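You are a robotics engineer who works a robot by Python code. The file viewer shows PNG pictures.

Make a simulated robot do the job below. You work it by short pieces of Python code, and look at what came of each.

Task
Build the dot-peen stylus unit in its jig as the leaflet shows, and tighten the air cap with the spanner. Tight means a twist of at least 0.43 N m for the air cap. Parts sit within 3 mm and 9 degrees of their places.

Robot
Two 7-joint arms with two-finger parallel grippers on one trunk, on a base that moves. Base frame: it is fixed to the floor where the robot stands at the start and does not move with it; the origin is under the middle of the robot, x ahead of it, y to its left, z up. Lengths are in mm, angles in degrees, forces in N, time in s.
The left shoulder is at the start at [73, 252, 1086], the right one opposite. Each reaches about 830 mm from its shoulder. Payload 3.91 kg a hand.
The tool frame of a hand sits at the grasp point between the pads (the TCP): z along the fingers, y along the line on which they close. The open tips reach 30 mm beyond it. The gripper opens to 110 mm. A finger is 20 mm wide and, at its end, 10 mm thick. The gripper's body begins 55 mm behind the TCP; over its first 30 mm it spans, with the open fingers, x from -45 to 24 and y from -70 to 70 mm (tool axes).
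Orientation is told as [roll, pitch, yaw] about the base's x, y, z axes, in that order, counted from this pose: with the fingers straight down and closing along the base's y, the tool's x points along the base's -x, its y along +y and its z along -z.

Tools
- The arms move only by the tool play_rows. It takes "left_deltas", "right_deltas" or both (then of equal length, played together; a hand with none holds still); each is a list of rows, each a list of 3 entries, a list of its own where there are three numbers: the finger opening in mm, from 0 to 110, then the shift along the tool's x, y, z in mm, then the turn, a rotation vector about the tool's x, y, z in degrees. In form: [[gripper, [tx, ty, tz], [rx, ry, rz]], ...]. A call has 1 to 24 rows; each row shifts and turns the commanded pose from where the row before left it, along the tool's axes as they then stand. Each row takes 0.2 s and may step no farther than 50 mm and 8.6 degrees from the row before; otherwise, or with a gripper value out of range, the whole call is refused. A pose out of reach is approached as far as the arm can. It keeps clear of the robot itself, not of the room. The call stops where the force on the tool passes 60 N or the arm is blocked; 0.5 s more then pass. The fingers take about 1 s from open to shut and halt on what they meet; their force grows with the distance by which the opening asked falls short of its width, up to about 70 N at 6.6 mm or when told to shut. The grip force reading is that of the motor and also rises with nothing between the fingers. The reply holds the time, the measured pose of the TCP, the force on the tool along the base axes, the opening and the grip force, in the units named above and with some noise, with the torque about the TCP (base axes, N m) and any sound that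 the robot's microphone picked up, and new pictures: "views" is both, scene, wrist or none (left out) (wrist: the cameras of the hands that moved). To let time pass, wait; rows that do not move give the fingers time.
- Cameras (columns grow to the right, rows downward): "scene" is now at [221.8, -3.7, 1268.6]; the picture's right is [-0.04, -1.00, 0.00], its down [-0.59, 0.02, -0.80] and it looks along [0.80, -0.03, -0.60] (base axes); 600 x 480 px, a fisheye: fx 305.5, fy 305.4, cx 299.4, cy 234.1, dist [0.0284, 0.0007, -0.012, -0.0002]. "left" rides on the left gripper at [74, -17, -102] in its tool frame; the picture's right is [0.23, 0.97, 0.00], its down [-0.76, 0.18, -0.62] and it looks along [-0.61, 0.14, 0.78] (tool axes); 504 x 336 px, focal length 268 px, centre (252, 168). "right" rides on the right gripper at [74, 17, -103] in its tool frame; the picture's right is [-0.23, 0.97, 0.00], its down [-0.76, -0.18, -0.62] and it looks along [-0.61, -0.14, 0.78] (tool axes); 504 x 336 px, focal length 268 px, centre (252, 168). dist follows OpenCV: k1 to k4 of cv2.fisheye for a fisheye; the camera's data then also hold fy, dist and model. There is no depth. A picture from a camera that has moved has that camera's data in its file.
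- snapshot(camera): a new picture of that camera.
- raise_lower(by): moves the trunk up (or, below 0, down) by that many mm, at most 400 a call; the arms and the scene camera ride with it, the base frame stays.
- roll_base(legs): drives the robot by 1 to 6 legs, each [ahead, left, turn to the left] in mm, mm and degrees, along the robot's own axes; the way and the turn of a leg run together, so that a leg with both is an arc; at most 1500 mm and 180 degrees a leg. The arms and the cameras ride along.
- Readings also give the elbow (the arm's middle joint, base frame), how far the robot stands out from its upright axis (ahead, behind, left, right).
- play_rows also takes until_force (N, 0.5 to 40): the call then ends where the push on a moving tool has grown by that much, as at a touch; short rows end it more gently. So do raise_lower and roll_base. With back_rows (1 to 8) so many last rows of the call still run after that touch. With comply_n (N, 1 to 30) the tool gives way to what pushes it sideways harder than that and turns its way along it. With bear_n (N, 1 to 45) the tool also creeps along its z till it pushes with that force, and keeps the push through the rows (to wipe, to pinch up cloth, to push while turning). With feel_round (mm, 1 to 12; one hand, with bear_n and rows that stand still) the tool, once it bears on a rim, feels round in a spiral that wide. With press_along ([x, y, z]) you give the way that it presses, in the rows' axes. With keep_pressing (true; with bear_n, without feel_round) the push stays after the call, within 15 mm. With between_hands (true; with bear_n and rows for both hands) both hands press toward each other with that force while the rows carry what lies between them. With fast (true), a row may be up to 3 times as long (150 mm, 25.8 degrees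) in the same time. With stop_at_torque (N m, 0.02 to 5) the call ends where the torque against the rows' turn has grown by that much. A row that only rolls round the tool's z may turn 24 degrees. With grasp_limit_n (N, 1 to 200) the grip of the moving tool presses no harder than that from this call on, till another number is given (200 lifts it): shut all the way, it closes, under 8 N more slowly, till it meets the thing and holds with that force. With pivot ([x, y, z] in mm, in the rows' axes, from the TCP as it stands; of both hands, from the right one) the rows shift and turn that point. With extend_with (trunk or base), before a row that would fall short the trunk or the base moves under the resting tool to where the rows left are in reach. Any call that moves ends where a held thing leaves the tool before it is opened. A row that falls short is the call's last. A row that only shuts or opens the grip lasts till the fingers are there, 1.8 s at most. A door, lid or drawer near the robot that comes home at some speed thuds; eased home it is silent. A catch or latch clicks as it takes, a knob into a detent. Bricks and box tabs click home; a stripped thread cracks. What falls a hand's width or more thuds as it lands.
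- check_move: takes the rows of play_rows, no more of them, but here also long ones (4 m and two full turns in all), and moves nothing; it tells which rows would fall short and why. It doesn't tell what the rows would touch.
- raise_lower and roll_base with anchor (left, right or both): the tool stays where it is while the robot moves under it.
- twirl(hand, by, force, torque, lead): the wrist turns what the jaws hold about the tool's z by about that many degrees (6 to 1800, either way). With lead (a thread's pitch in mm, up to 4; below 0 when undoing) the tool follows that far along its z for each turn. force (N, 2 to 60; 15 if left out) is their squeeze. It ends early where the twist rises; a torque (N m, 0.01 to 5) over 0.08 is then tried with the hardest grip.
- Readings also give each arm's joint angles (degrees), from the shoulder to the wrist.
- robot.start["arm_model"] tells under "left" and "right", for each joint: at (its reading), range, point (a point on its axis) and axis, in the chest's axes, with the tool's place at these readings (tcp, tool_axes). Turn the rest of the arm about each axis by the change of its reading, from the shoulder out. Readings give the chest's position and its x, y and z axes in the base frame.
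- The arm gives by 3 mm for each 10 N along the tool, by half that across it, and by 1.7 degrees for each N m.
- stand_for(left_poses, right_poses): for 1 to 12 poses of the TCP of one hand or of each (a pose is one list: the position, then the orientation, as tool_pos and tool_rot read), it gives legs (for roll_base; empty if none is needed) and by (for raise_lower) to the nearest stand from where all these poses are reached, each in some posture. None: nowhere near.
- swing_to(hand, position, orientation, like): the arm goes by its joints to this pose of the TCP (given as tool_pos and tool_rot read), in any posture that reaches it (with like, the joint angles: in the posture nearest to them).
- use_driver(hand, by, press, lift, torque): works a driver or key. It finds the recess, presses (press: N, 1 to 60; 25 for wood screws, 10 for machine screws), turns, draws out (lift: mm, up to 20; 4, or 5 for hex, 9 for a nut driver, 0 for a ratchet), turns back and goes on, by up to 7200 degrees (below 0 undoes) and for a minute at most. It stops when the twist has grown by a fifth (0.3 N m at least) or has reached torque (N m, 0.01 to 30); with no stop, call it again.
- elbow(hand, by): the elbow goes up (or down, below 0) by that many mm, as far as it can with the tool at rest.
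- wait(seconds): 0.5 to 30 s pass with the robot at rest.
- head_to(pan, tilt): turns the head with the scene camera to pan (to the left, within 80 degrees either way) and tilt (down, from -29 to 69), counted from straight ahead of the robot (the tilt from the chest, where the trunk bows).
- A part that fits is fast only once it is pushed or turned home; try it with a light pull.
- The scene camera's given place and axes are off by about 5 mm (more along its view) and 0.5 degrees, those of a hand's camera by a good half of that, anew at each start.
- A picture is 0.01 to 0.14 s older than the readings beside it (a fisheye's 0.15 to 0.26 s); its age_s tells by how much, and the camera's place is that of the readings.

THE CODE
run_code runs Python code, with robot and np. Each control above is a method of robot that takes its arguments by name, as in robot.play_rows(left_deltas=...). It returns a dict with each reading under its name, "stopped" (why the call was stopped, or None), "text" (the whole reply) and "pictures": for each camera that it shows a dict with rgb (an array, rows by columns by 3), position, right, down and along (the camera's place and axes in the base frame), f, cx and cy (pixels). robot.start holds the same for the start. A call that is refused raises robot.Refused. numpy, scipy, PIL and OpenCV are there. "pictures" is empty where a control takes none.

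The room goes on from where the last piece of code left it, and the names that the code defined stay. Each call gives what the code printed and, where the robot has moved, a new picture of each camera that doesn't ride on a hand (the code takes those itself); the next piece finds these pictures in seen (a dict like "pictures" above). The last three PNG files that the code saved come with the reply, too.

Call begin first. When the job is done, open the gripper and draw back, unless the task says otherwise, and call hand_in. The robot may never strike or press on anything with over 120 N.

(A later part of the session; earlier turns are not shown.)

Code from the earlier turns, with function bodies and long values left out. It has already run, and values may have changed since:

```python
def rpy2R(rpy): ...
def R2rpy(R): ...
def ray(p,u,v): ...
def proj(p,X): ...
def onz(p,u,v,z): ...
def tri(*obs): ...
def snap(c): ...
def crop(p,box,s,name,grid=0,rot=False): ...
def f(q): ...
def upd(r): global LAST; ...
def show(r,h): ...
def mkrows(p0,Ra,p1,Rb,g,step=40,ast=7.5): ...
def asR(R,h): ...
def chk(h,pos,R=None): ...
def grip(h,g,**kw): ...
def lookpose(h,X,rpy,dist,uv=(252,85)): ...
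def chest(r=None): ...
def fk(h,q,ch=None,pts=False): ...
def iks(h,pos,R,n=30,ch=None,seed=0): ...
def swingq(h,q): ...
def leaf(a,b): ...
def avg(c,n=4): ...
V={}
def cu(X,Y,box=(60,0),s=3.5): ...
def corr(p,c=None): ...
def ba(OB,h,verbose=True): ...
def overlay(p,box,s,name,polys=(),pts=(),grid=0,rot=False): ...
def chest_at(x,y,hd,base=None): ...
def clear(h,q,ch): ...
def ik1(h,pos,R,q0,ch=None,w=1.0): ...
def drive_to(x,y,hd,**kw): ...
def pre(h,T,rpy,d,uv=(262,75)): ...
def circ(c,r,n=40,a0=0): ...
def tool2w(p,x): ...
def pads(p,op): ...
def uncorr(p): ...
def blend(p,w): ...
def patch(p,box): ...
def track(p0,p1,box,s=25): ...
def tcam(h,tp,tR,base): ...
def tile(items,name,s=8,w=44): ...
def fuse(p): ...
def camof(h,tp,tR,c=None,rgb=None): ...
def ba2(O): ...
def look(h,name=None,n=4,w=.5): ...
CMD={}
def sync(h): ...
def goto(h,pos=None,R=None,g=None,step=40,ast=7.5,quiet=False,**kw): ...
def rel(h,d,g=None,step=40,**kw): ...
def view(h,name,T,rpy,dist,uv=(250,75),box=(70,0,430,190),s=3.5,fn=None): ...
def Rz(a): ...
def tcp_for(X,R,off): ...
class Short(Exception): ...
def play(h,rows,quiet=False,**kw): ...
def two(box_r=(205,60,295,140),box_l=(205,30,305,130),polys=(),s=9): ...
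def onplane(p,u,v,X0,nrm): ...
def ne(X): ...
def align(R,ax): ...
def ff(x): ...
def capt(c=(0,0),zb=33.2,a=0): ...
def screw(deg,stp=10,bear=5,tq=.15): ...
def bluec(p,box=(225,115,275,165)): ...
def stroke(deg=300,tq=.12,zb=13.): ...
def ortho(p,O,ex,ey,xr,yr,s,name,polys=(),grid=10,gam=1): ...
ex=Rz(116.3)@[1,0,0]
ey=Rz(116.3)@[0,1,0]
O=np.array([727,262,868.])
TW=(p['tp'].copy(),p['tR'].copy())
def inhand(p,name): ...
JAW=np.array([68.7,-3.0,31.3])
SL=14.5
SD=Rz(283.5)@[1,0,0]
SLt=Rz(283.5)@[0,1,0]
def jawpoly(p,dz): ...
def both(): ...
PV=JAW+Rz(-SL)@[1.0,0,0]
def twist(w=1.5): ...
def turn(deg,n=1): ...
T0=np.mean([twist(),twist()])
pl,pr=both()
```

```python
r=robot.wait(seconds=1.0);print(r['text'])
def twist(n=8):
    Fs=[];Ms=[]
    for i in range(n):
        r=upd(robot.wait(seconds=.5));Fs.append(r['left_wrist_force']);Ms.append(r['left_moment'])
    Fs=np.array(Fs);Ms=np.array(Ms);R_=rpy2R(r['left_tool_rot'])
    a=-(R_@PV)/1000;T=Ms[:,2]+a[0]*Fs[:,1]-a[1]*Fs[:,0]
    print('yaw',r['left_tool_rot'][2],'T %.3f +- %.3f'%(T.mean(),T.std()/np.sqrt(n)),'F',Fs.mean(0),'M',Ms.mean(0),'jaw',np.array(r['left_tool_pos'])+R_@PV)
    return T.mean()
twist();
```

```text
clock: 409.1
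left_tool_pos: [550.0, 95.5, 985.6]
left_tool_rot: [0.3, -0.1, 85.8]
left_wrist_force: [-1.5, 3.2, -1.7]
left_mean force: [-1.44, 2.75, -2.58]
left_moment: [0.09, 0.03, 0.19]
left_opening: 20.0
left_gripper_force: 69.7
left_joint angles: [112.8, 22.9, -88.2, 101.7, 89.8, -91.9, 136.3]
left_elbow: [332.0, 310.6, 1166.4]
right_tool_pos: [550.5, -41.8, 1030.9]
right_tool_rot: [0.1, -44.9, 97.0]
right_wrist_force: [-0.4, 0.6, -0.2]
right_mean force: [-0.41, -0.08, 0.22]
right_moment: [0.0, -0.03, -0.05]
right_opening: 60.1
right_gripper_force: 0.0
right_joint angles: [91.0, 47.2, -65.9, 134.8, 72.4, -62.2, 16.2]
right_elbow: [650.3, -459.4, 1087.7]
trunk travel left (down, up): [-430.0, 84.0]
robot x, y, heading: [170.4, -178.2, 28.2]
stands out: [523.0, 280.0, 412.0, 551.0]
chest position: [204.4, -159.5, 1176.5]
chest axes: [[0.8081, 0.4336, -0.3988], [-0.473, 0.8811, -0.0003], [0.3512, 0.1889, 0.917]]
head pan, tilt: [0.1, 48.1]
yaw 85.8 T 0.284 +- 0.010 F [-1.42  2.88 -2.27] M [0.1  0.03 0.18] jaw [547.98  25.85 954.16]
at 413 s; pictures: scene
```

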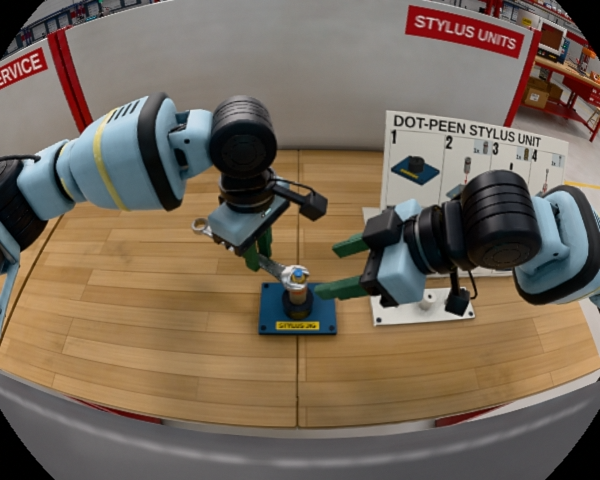

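```python
for i in range(6):
    turn(1.0,2);T=twist(6)
    if T>.55:break
pl,pr=both();inhand(pl,'c.png')
```

```text
yaw 84.7 T 0.330 +- 0.019 F [-2.38  2.8  -2.93] M [0.09 0.06 0.15] jaw [547.05  25.55 952.94]
yaw 83.8 T 0.399 +- 0.019 F [-2.32  2.83 -2.78] M [0.12 0.06 0.22] jaw [547.75  25.29 953.19]
yaw 82.8 T 0.452 +- 0.015 F [-2.63  3.97 -2.65] M [0.12 0.07 0.25] jaw [547.14  25.7  953.94]
yaw 81.9 T 0.458 +- 0.017 F [-2.87  3.87 -2.7 ] M [0.14 0.11 0.23] jaw [546.04  25.29 954.08]
yaw 80.9 T 0.487 +- 0.014 F [-2.98  4.1  -2.35] M [0.15 0.09 0.25] jaw [548.49  26.17 953.57]
yaw 79.9 T 0.512 +- 0.014 F [-2.7   3.58 -2.88] M [0.15 0.07 0.29] jaw [547.45  25.76 953.55]
jaw [547.29  27.01 953.45] [-3.5, 3.7, -2.3] [0.19, 0.03, 0.27]
at 437 s; pictures: scene, a.png, b.png, c.png
```

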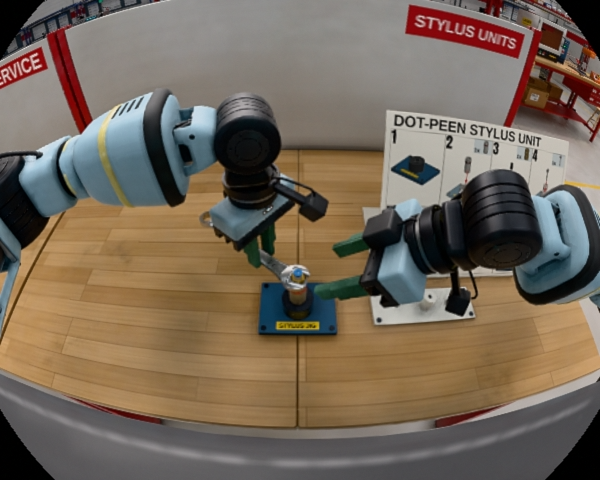

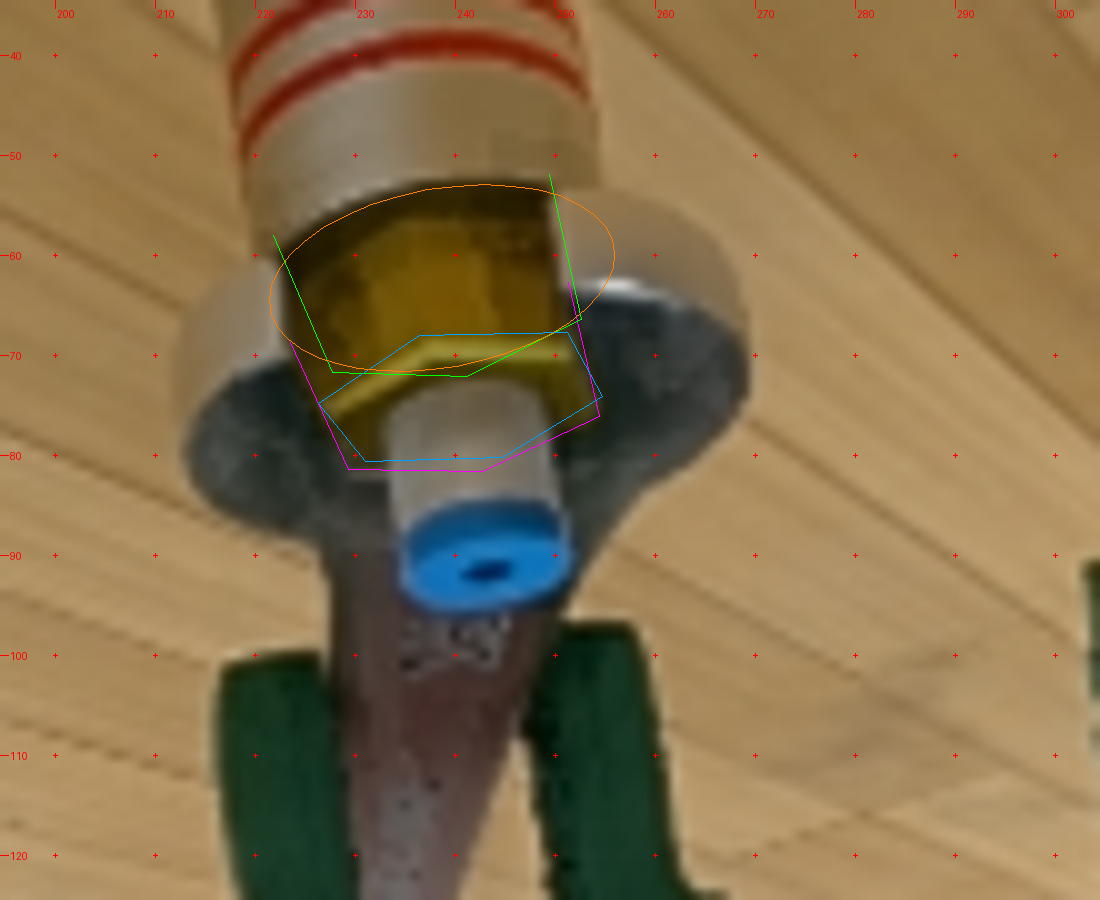

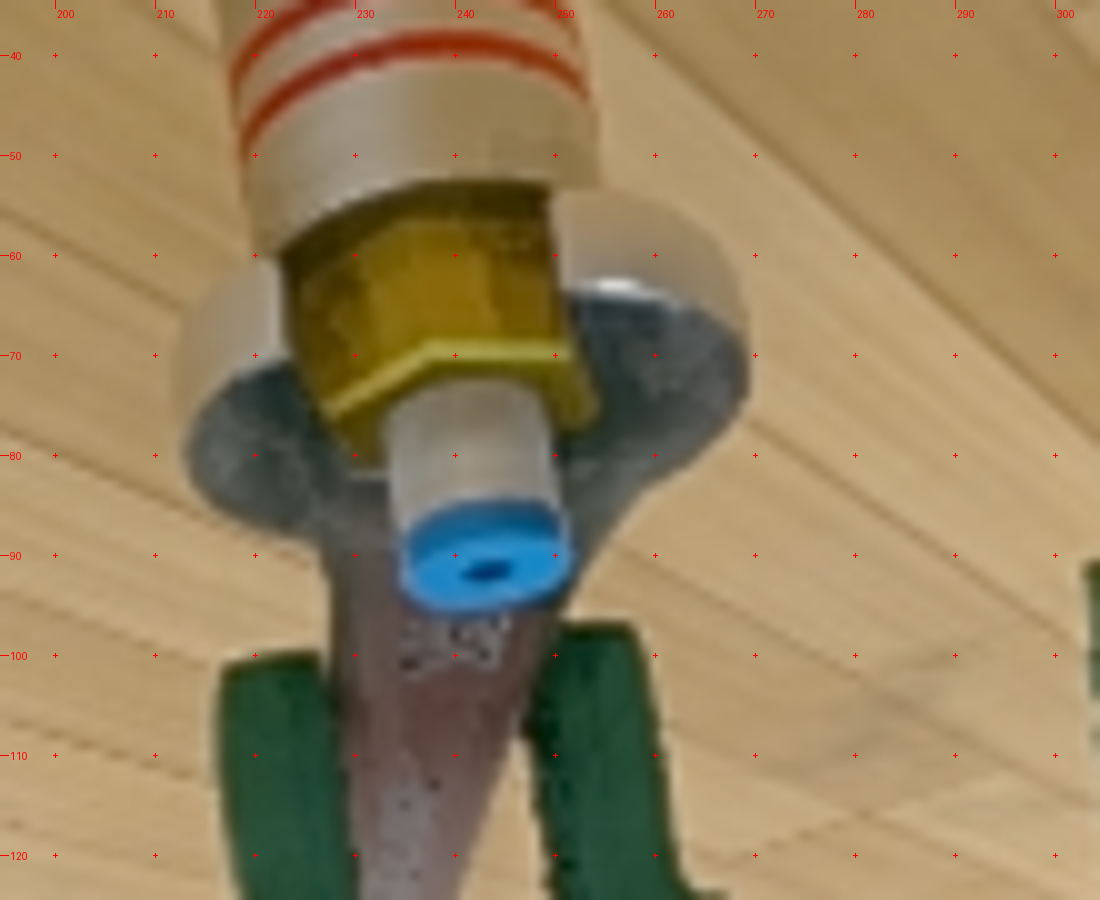

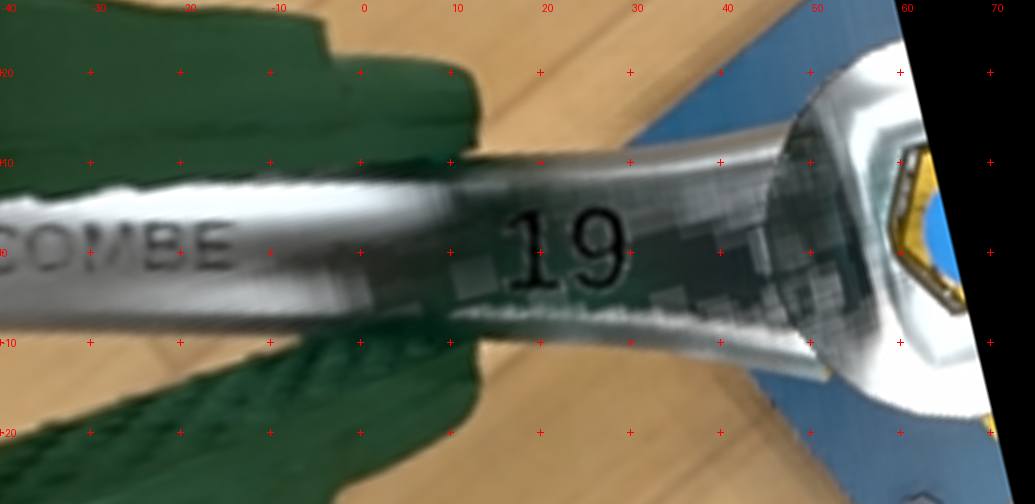

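```python
Tp=.51
for i in range(6):
    turn(1.0,2);T=twist(8)
    if T>.61 or T<Tp-.08:break
    Tp=T
pl,pr=both()
```

```text
yaw 79.0 T 0.581 +- 0.020 F [-3.7   3.15 -2.8 ] M [0.13 0.09 0.29] jaw [548.89  25.31 953.59]
yaw 78.0 T 0.587 +- 0.015 F [-2.59  3.25 -1.91] M [0.1  0.01 0.37] jaw [547.92  25.36 954.82]
yaw 77.0 T 0.632 +- 0.011 F [-3.9   5.01 -2.32] M [0.17 0.11 0.3 ] jaw [548.01  26.84 953.44]
jaw [547.84  27.47 953.53] [-4.3, 5.5, -2.5] [0.17, 0.1, 0.29]
at 452 s; pictures: scene, a.png, b.png
```

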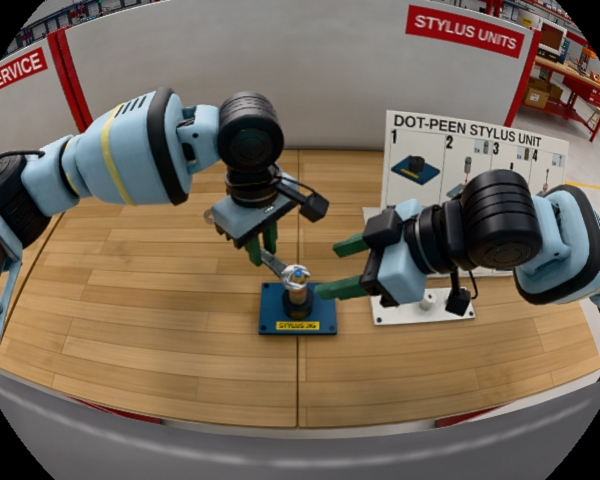

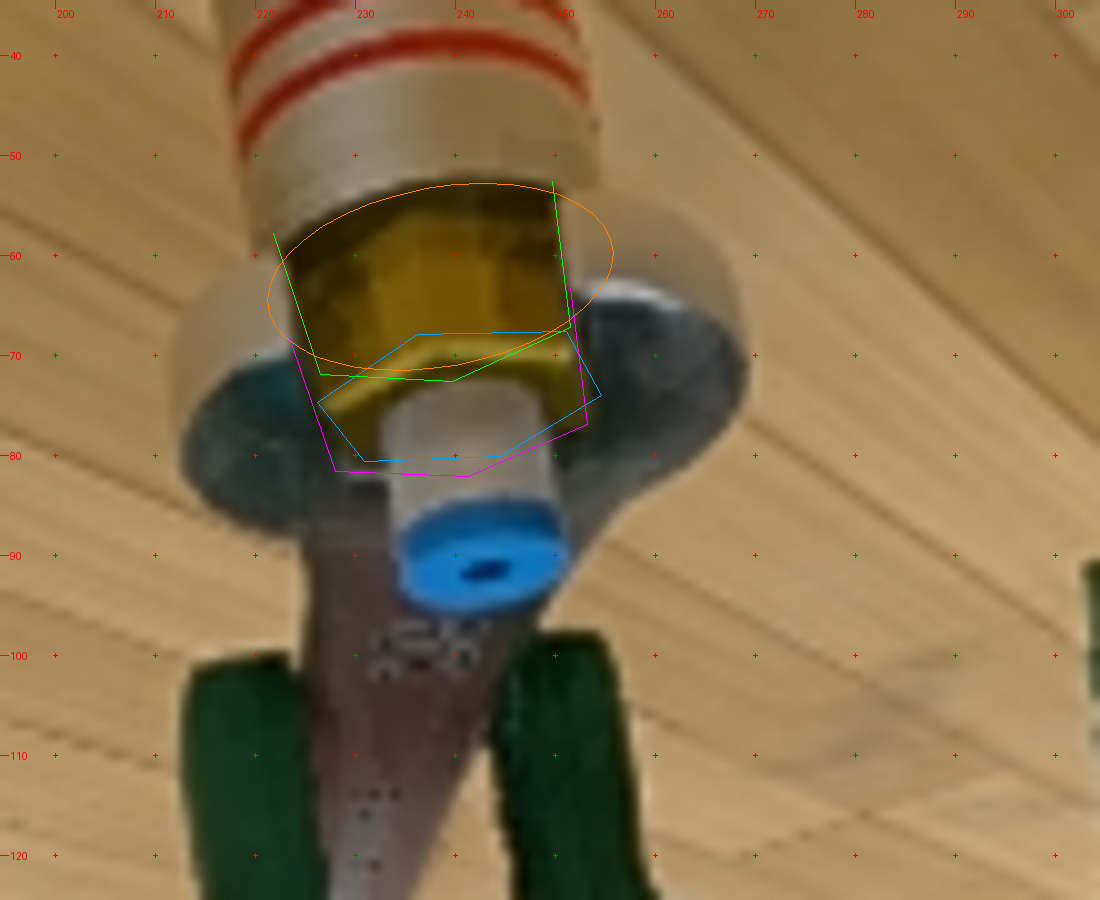

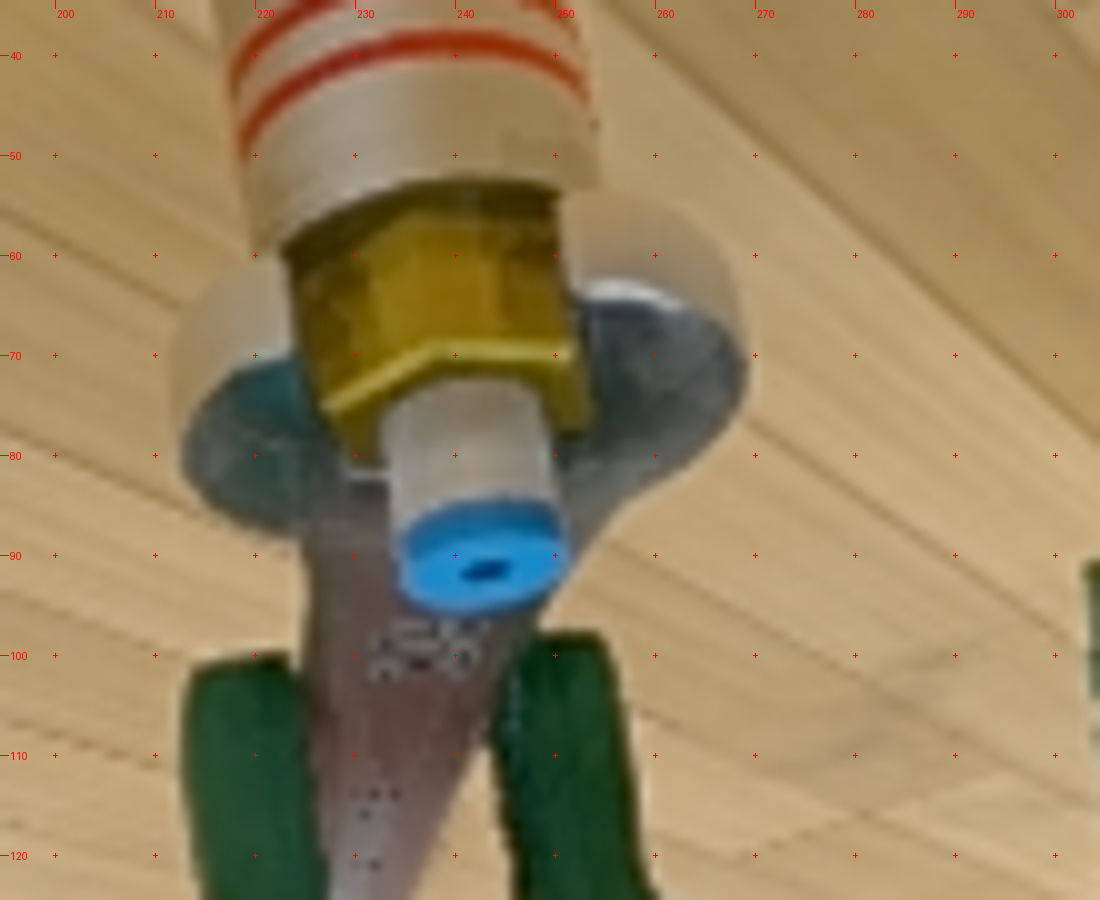

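```python
for i in range(7):
    turn(-.8,1);T=twist(4)
    if T<.05:break
pl,pr=both()
```

```text
yaw 77.3 T 0.335 +- 0.032 F [-2.42  4.17 -2.45] M [0.19 0.08 0.12] jaw [547.89  26.66 953.68]
yaw 77.8 T 0.156 +- 0.027 F [-1.97  2.83 -1.  ] M [ 0.02  0.05 -0.01] jaw [547.97  25.65 953.65]
yaw 78.7 T 0.054 +- 0.017 F [-0.2   2.4  -1.52] M [0.05 0.01 0.01] jaw [546.79  25.21 954.27]
yaw 79.3 T 0.042 +- 0.022 F [-0.35  0.3  -2.28] M [ 0.03 -0.01  0.02] jaw [548.11  24.05 954.29]
jaw [547.8   24.96 953.76] [0.0, 0.9, -2.5] [0.06, -0.03, 0.0]
at 463 s; pictures: scene, a.png, b.png
```

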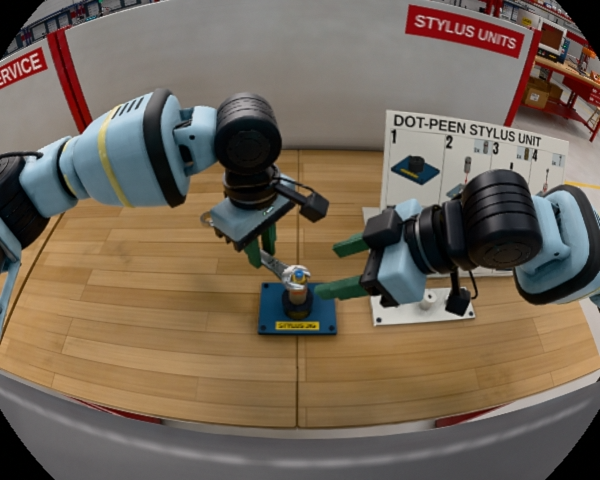

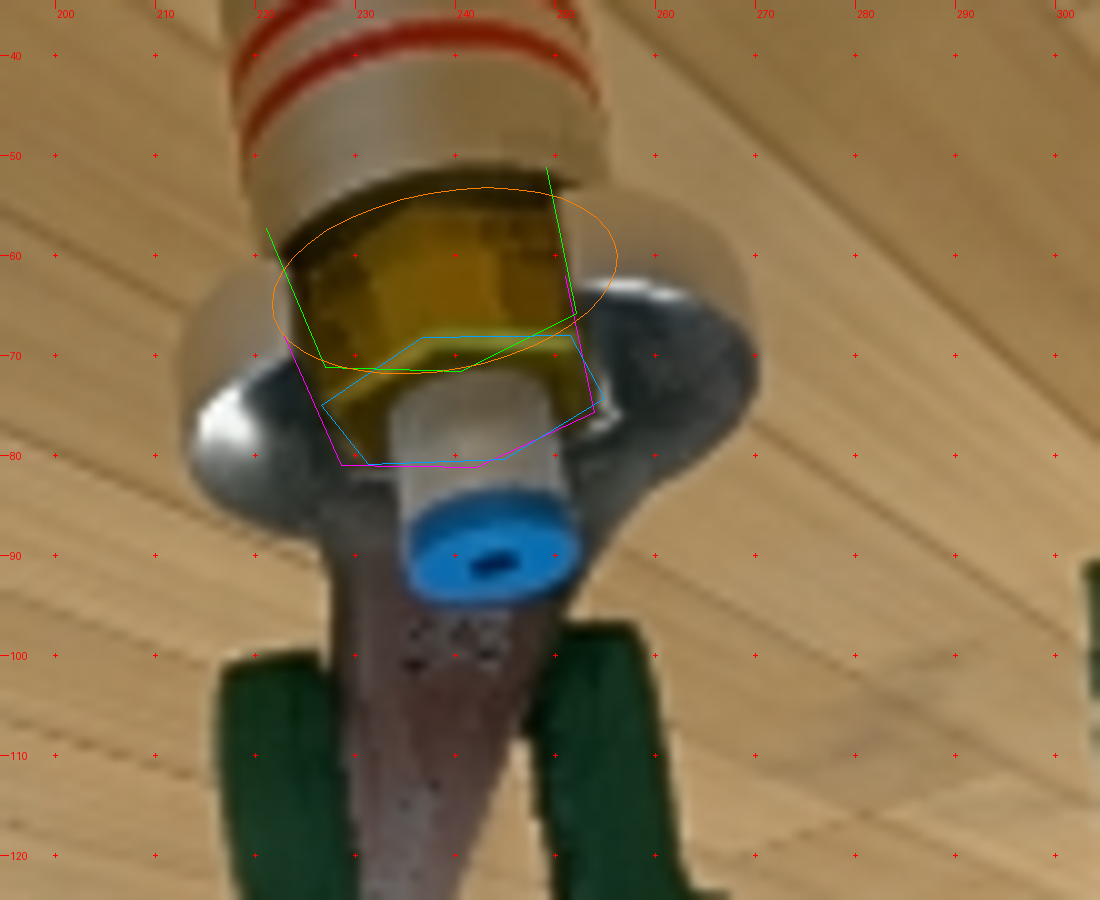

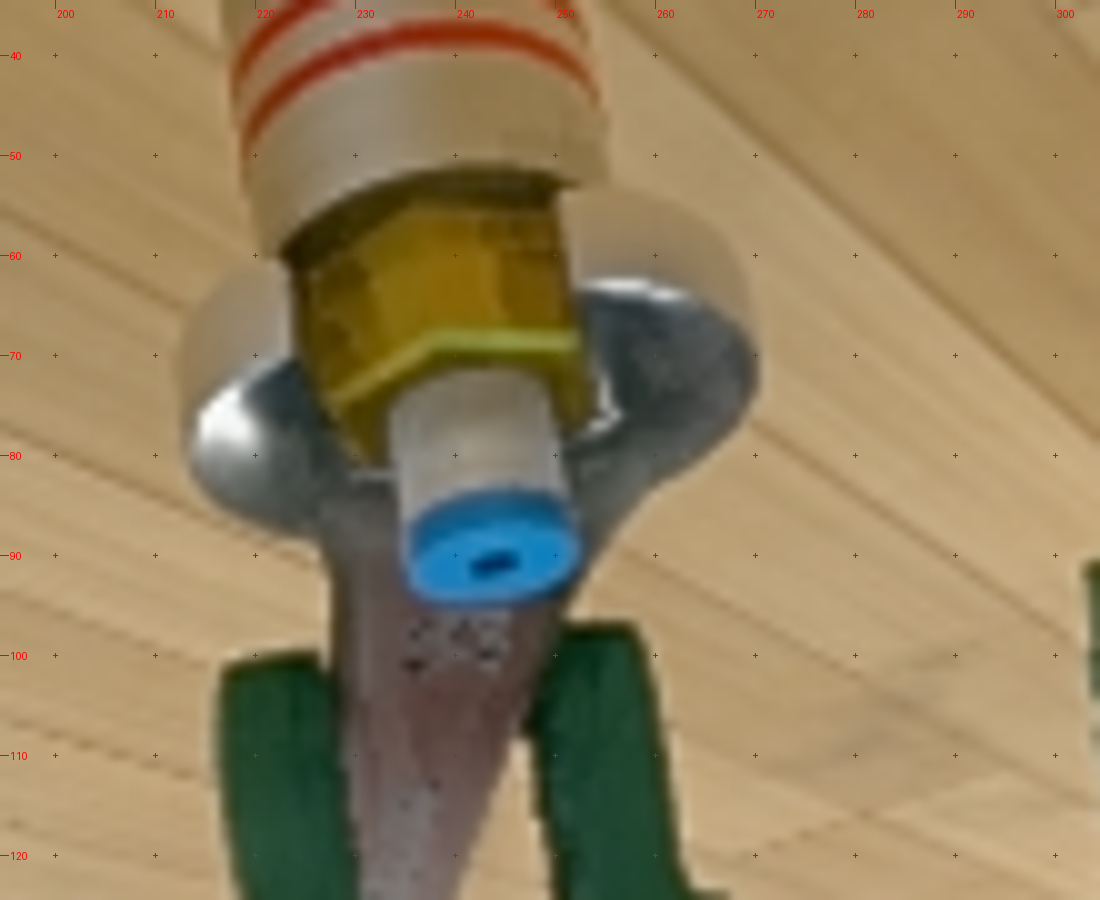

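```python
turn(-.5,1)
yw=R2rpy(CMD['left'][1])[2];SD=Rz(yw+180+SL)@[1,0,0]
r=rel('left',-SD*36,step=2,until_force=5)
if not r['stopped']:
    r=rel('left',-SD*30+[0,0,50],step=15)
pr=look('right');overlay(pr,(195,0,305,110),9,'a.png',polys=[circ([547.1,25.6,961.4],10.95,6,34),circ([547.1,25.6,952.2],13)],grid=10)
```

```text
left pos [553.1, 129.1, 984.9] rot [0.2, -0.1, 80.0] F [0.5, -0.1, -1.3] M [-0.06, -0.01, 0.01] op 20.0 gf 69.7 t 467.8  
left pos [550.0, 158.7, 1035.6] rot [0.2, -0.1, 80.0] F [0.1, 0.2, -1.7] M [-0.02, 0.05, 0.0] op 20.0 gf 70.2 t 469.0
at 470 s; pictures: scene, a.png
```

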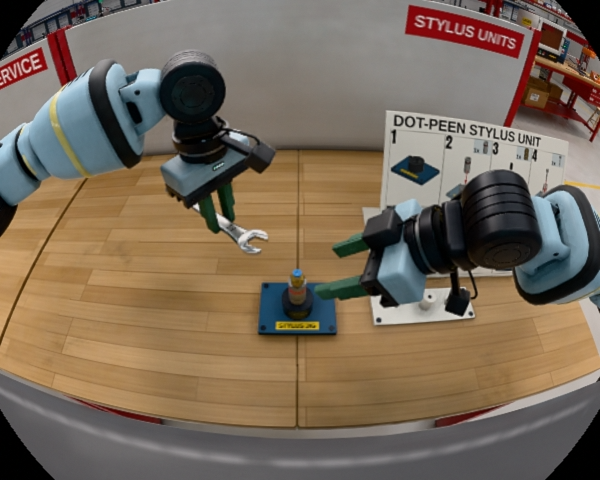

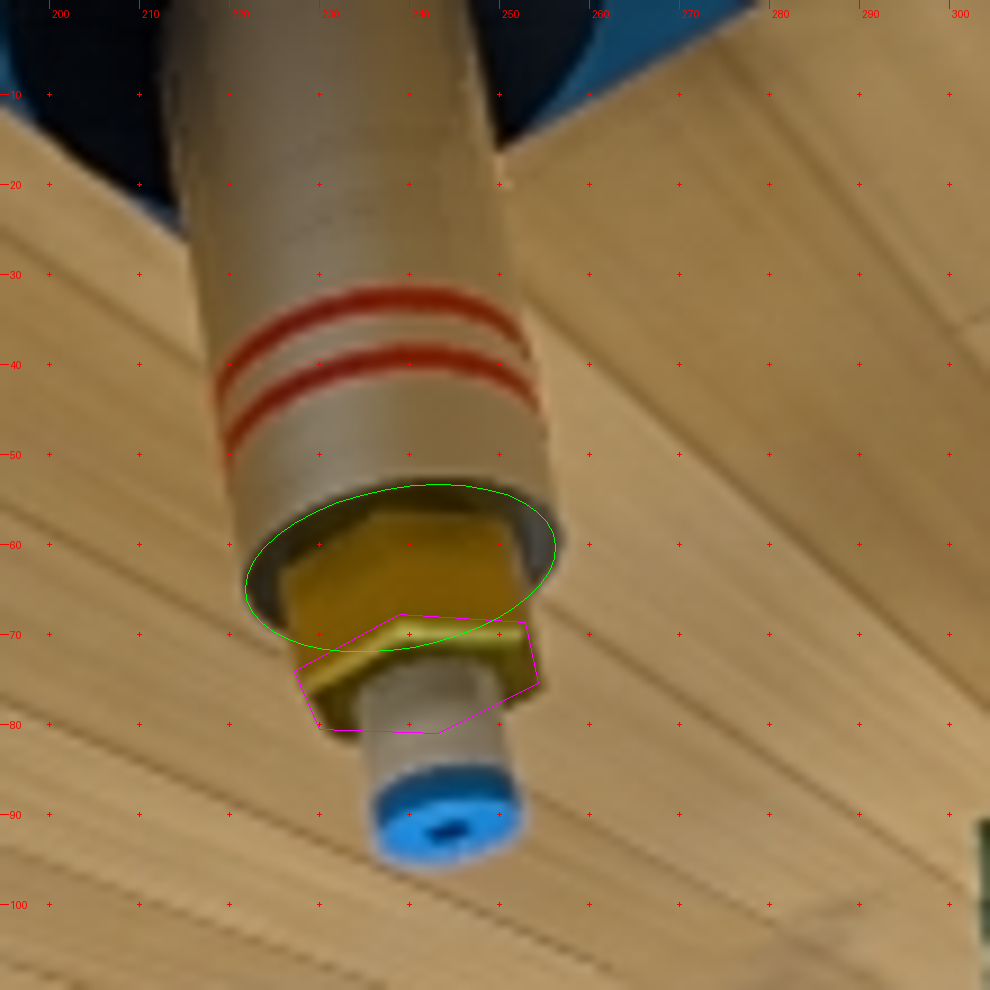

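```python
r=goto('right',[565,-110,1080],[0,-20,100])
r=goto('right',[545,-260,1110],[0,-5,100]);print(r['right_joint angles'])
r=goto('left',[560,230,1045],[0,0,60]);r=goto('left',None,[0,0,-64.7]);r=goto('left',[640,200,1030])
r=upd(robot.roll_base(legs=[[70,0,0]]));print(r['robot x, y, heading'],r['stopped'])
sync('left');sync('right')
r=goto('left',TW[0]+[0,0,60],TW[1]);r=goto('left',TW[0]+[0,0,12],TW[1],step=15)
p=look('left');print(p['tp'],TW[0]);inhand(p,'a.png')
```

```text
right pos [562.8, -109.9, 1080.1] rot [-0.1, -20.0, 100.0] F [-0.4, -0.7, -0.5] M [-0.02, 0.0, -0.04] op 60.1 gf 0.1 t 470.7  
right pos [545.1, -259.7, 1110.1] rot [0.1, -5.0, 100.0] F [-0.5, 0.6, -0.4] M [0.0, -0.05, 0.01] op 60.1 gf 0.0 t 472.0  
[114.1, 65.7, -58.1, 142.1, 116.1, -104.1, 9.1]
left pos [558.4, 229.2, 1045.4] rot [0.4, 0.1, 59.8] F [-0.4, 0.3, -3.5] M [0.01, 0.02, -0.01] op 20.0 gf 69.5 t 473.1  
left pos [559.2, 228.5, 1045.9] rot [0.1, 0.2, -64.8] F [-0.5, 0.2, -1.4] M [0.04, 0.01, 0.01] op 20.0 gf 70.0 t 476.9  
left pos [640.5, 198.3, 1031.7] rot [0.1, 0.4, -64.9] F [-1.0, -0.6, -1.6] M [0.01, 0.05, -0.01] op 20.0 gf 70.0 t 478.0  
[234.8, -142.3, 28.5] None
left pos [760.0, 199.9, 952.7] rot [0.0, -0.2, -64.9] F [-0.1, 0.1, -1.3] M [0.02, -0.01, 0.0] op 20.0 gf 69.9 t 481.4  
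left pos [758.7, 200.3, 902.2] rot [0.0, -0.2, -64.8] F [-0.6, -0.4, -1.4] M [0.05, 0.01, 0.0] op 20.0 gf 69.5 t 482.6  
[759.25 200.13 902.08] [761.31 199.44 891.82]
at 483 s; pictures: scene, a.png
```

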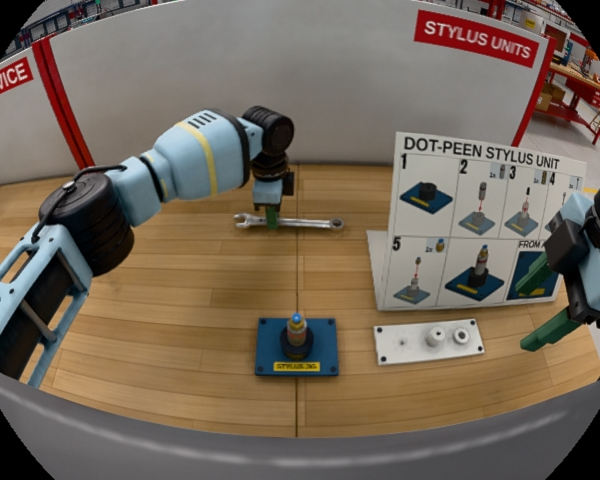

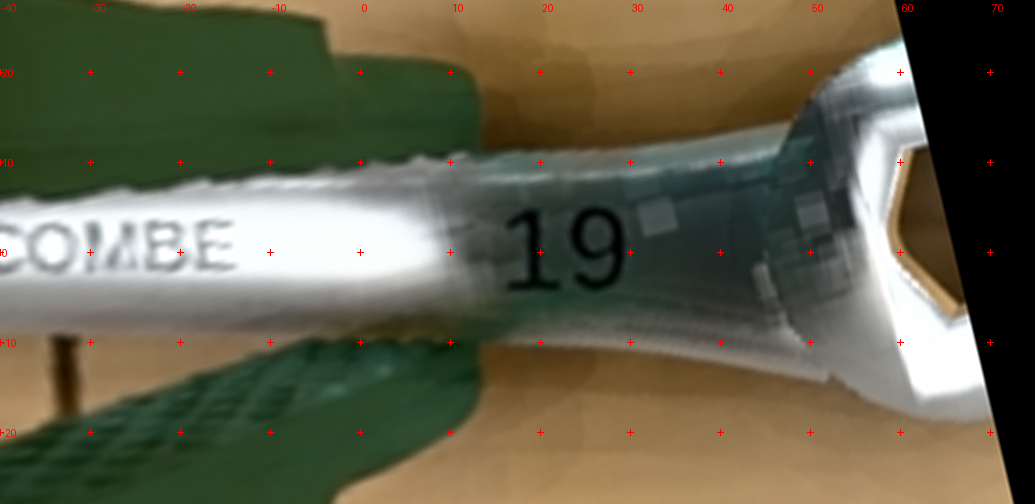

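```python
r=rel('left',[2,-.6,-2])
r=rel('left',[0,0,-14],step=1,until_force=4)
r=grip('left',38)
r=rel('left',[0,0,30],step=8)
r=rel('left',[0,0,90],g=60)
p=look('left');ortho(p,O,ex,ey,(-230,30),(-30,30),5.5,'b.png')
```

```text
left pos [762.6, 198.9, 901.2] rot [0.0, -0.2, -64.8] F [-0.6, 0.1, -2.1] M [0.05, 0.05, -0.01] op 20.0 gf 69.6 t 483.5  
left pos [763.2, 200.5, 891.7] rot [0.0, -0.3, -64.8] F [1.1, -0.8, -1.2] M [0.02, -0.02, 0.02] op 20.0 gf 69.8 t 486.5 STOP: stopped in row 13 (left hand): the force on the tool changed by as much as was asked; the commanded pose now lies on the row's line, as far along as the tool got
left pos [761.9, 200.7, 891.7] rot [0.0, -0.3, -64.8] F [0.1, -0.5, -0.1] M [-0.01, -0.01, -0.04] op 38.1 gf 0.1 t 487.1  
left pos [760.8, 199.5, 922.0] rot [0.0, -0.3, -64.8] F [0.2, 0.2, -0.3] M [-0.02, -0.04, -0.02] op 38.1 gf 0.0 t 488.2  
left pos [760.7, 197.1, 1013.3] rot [0.1, -0.1, -64.7] F [-0.1, -0.7, -0.1] M [0.02, 0.02, -0.02] op 60.2 gf 0.1 t 489.3
at 490 s; pictures: scene, b.png
```

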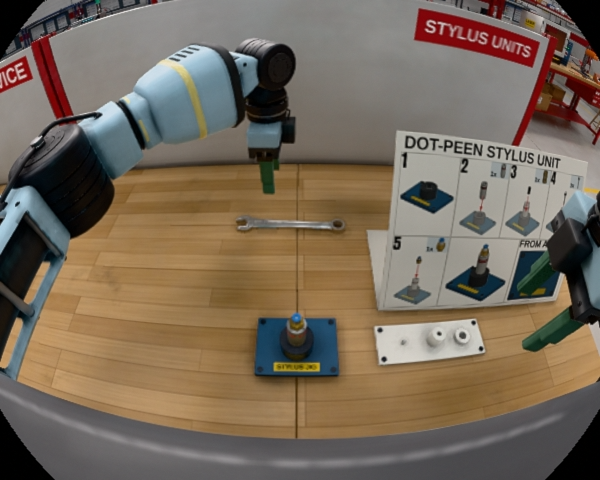

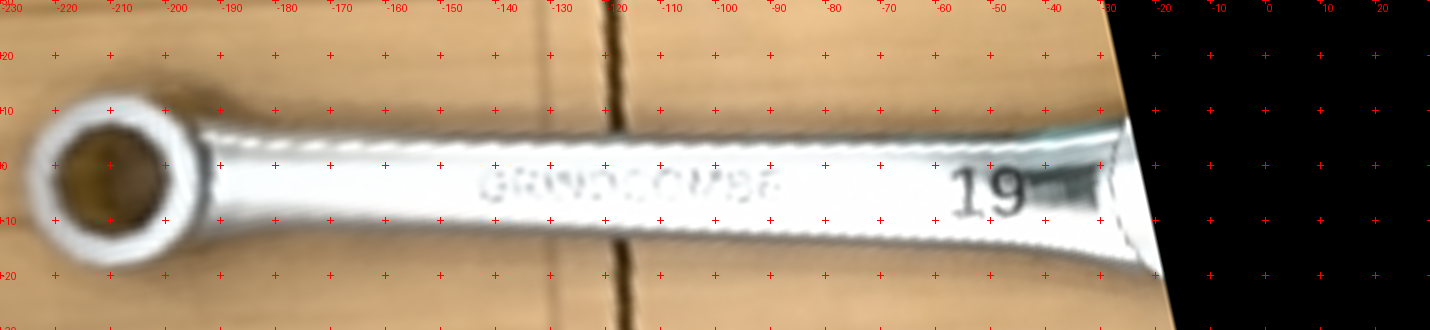

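```python
r=goto('left',[600,220,1060],[0,-25,-62])
p=view('left','fin',np.array([547.1,25.6,935.]),[0,-52,-62],220,uv=(255,80))
overlay(p,(190,0,330,150),6,'a.png',polys=[circ([547,25.5,952.2],13),circ([547,25.5,902.2],25.5),circ([547,25.5,974.2],6)],rot=True)
r=goto('left',[520,260,1120],[0,-20,-50],g=110)
r=grip('right',110)
r=upd(robot.roll_base(legs=[[-100,0,0]]));print(r['robot x, y, heading'],r['stopped'])
r=upd(robot.wait(seconds=2))
S=avg('scene');crop(S,(200,90,580,340),3,'b.png')
```

```text
left pos [597.6, 217.8, 1059.3] rot [0.3, -24.6, -61.8] F [0.2, -0.4, 0.2] M [0.0, 0.0, 0.0] op 60.2 gf 0.1 t 491.2  
left pos [505.2, 96.9, 998.9] rot [0.6, -51.7, -62.1] F [0.0, -0.7, -0.8] M [0.02, 0.01, 0.01] op 60.2 gf 0.0 t 492.7  
[83.5, 57.0, -67.8, 134.6, 93.2, -49.1, -21.9]
left pos [518.7, 257.9, 1119.8] rot [0.1, -20.0, -50.2] F [-0.8, 0.4, -0.3] M [-0.02, 0.0, 0.02] op 110.2 gf 0.1 t 495.0  
right pos [607.8, -227.8, 1109.5] rot [0.2, -4.9, 99.9] F [0.7, 0.9, -0.1] M [-0.01, 0.01, 0.0] op 110.1 gf 0.0 t 495.8  
[145.2, -187.4, 28.3] None
at 500 s; pictures: scene, a.png, b.png
```

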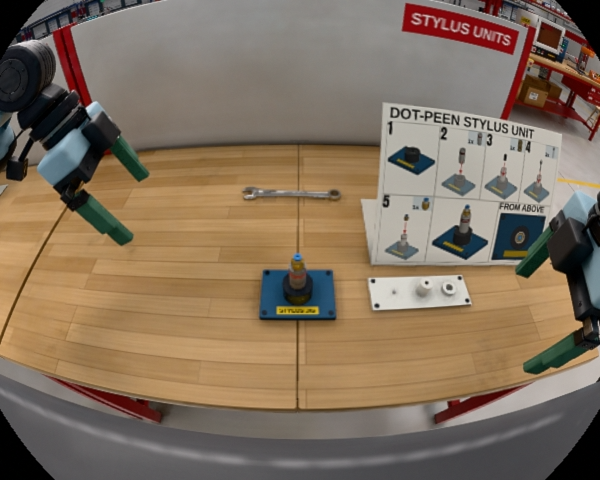

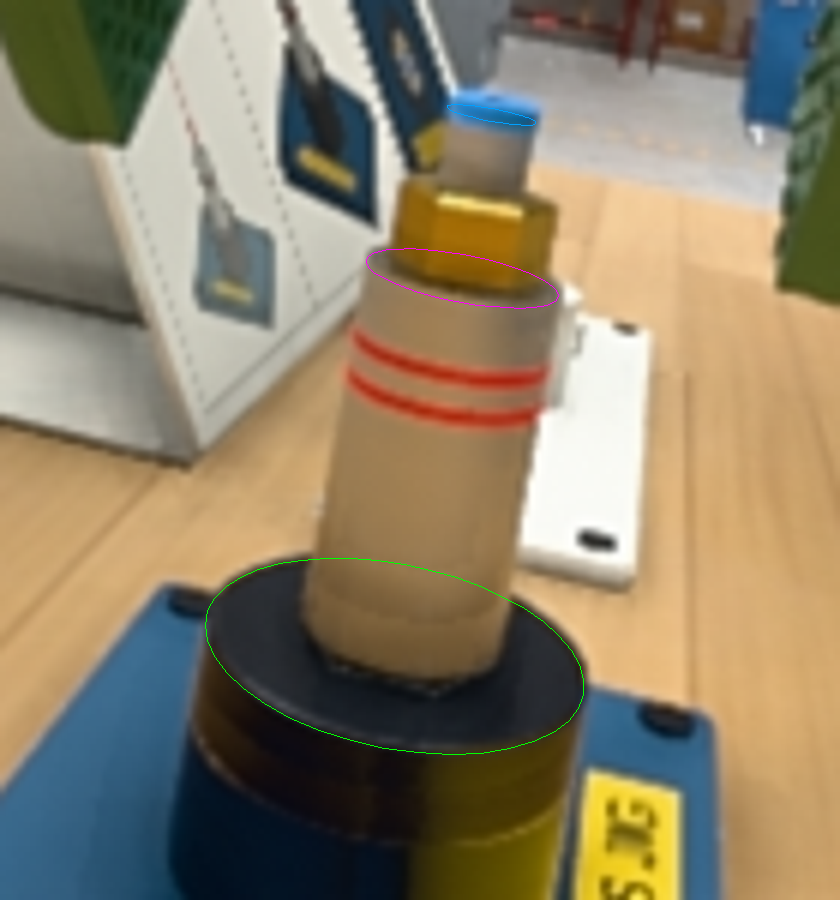

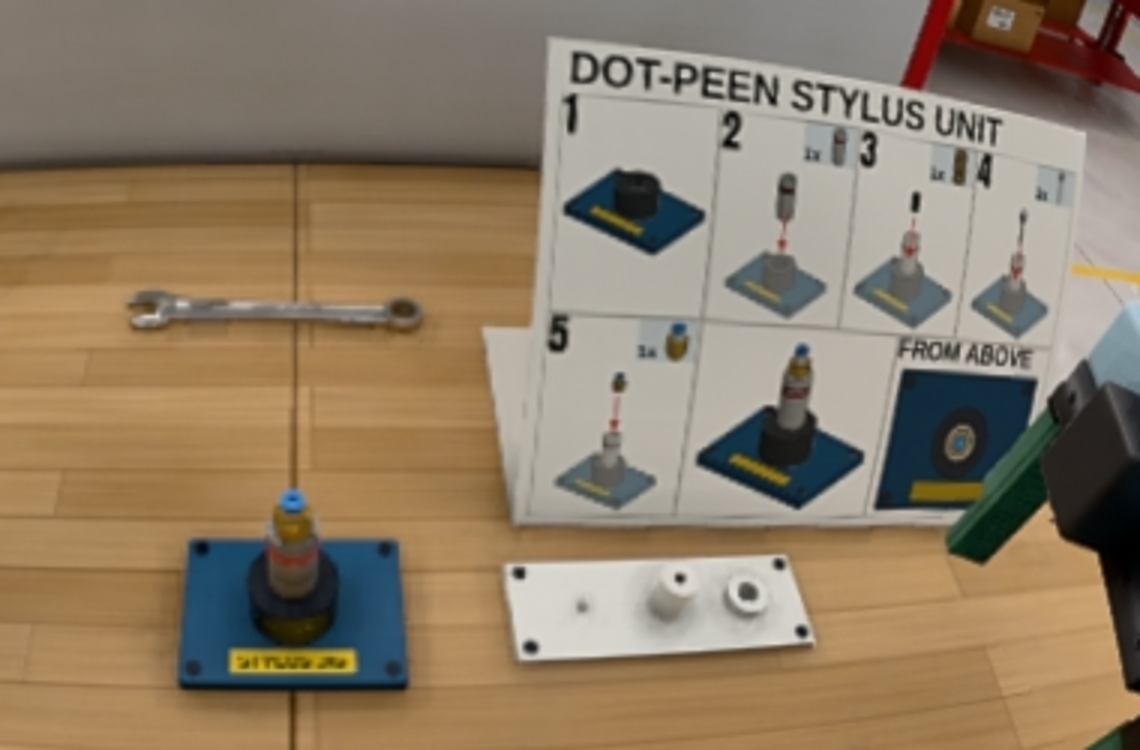

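```python
g=V['g1'];C0=np.array([547.1,25.6,952.])
nr=g['position']-C0;nr[2]=0;nr/=np.linalg.norm(nr)
a=onplane(g,255.8,79.0,C0,nr);b=onplane(g,248.5,112.8,C0,nr);print('g1 housing top',a,'blue top',b,b[2]-a[2])
f_=V['fin'];nr=f_['position']-C0;nr[2]=0;nr/=np.linalg.norm(nr)
un=lambda X,Y:(190+(840-X)/6-.5,(900-Y)/6-.5)
a=onplane(f_,*un(462,274),C0,nr);b=onplane(f_,*un(494,101),C0,nr);print('fin',a,b,b[2]-a[2])
print('cap on the tray: hex bottom to blue top',895.6-873.65)
crop(f_,(225,85,285,145),14,'a.png',rot=True)
```

```text
g1 housing top [546.55  25.23 952.08] blue top [546.63  25.28 975.65] 23.57082336439737
fin [547.07  25.58 952.6 ] [546.99  25.52 976.07] 23.46296882018669
cap on the tray: hex bottom to blue top 21.950000000000045
at 500 s; pictures: a.png
```

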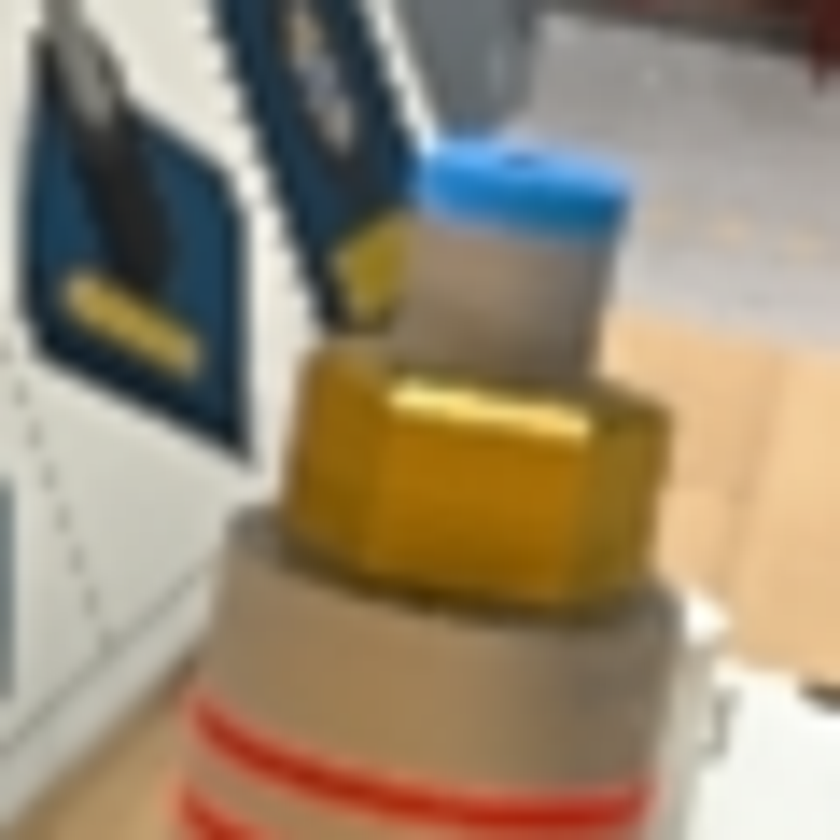

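Request:
hand_in()

```text
Handed in.
```

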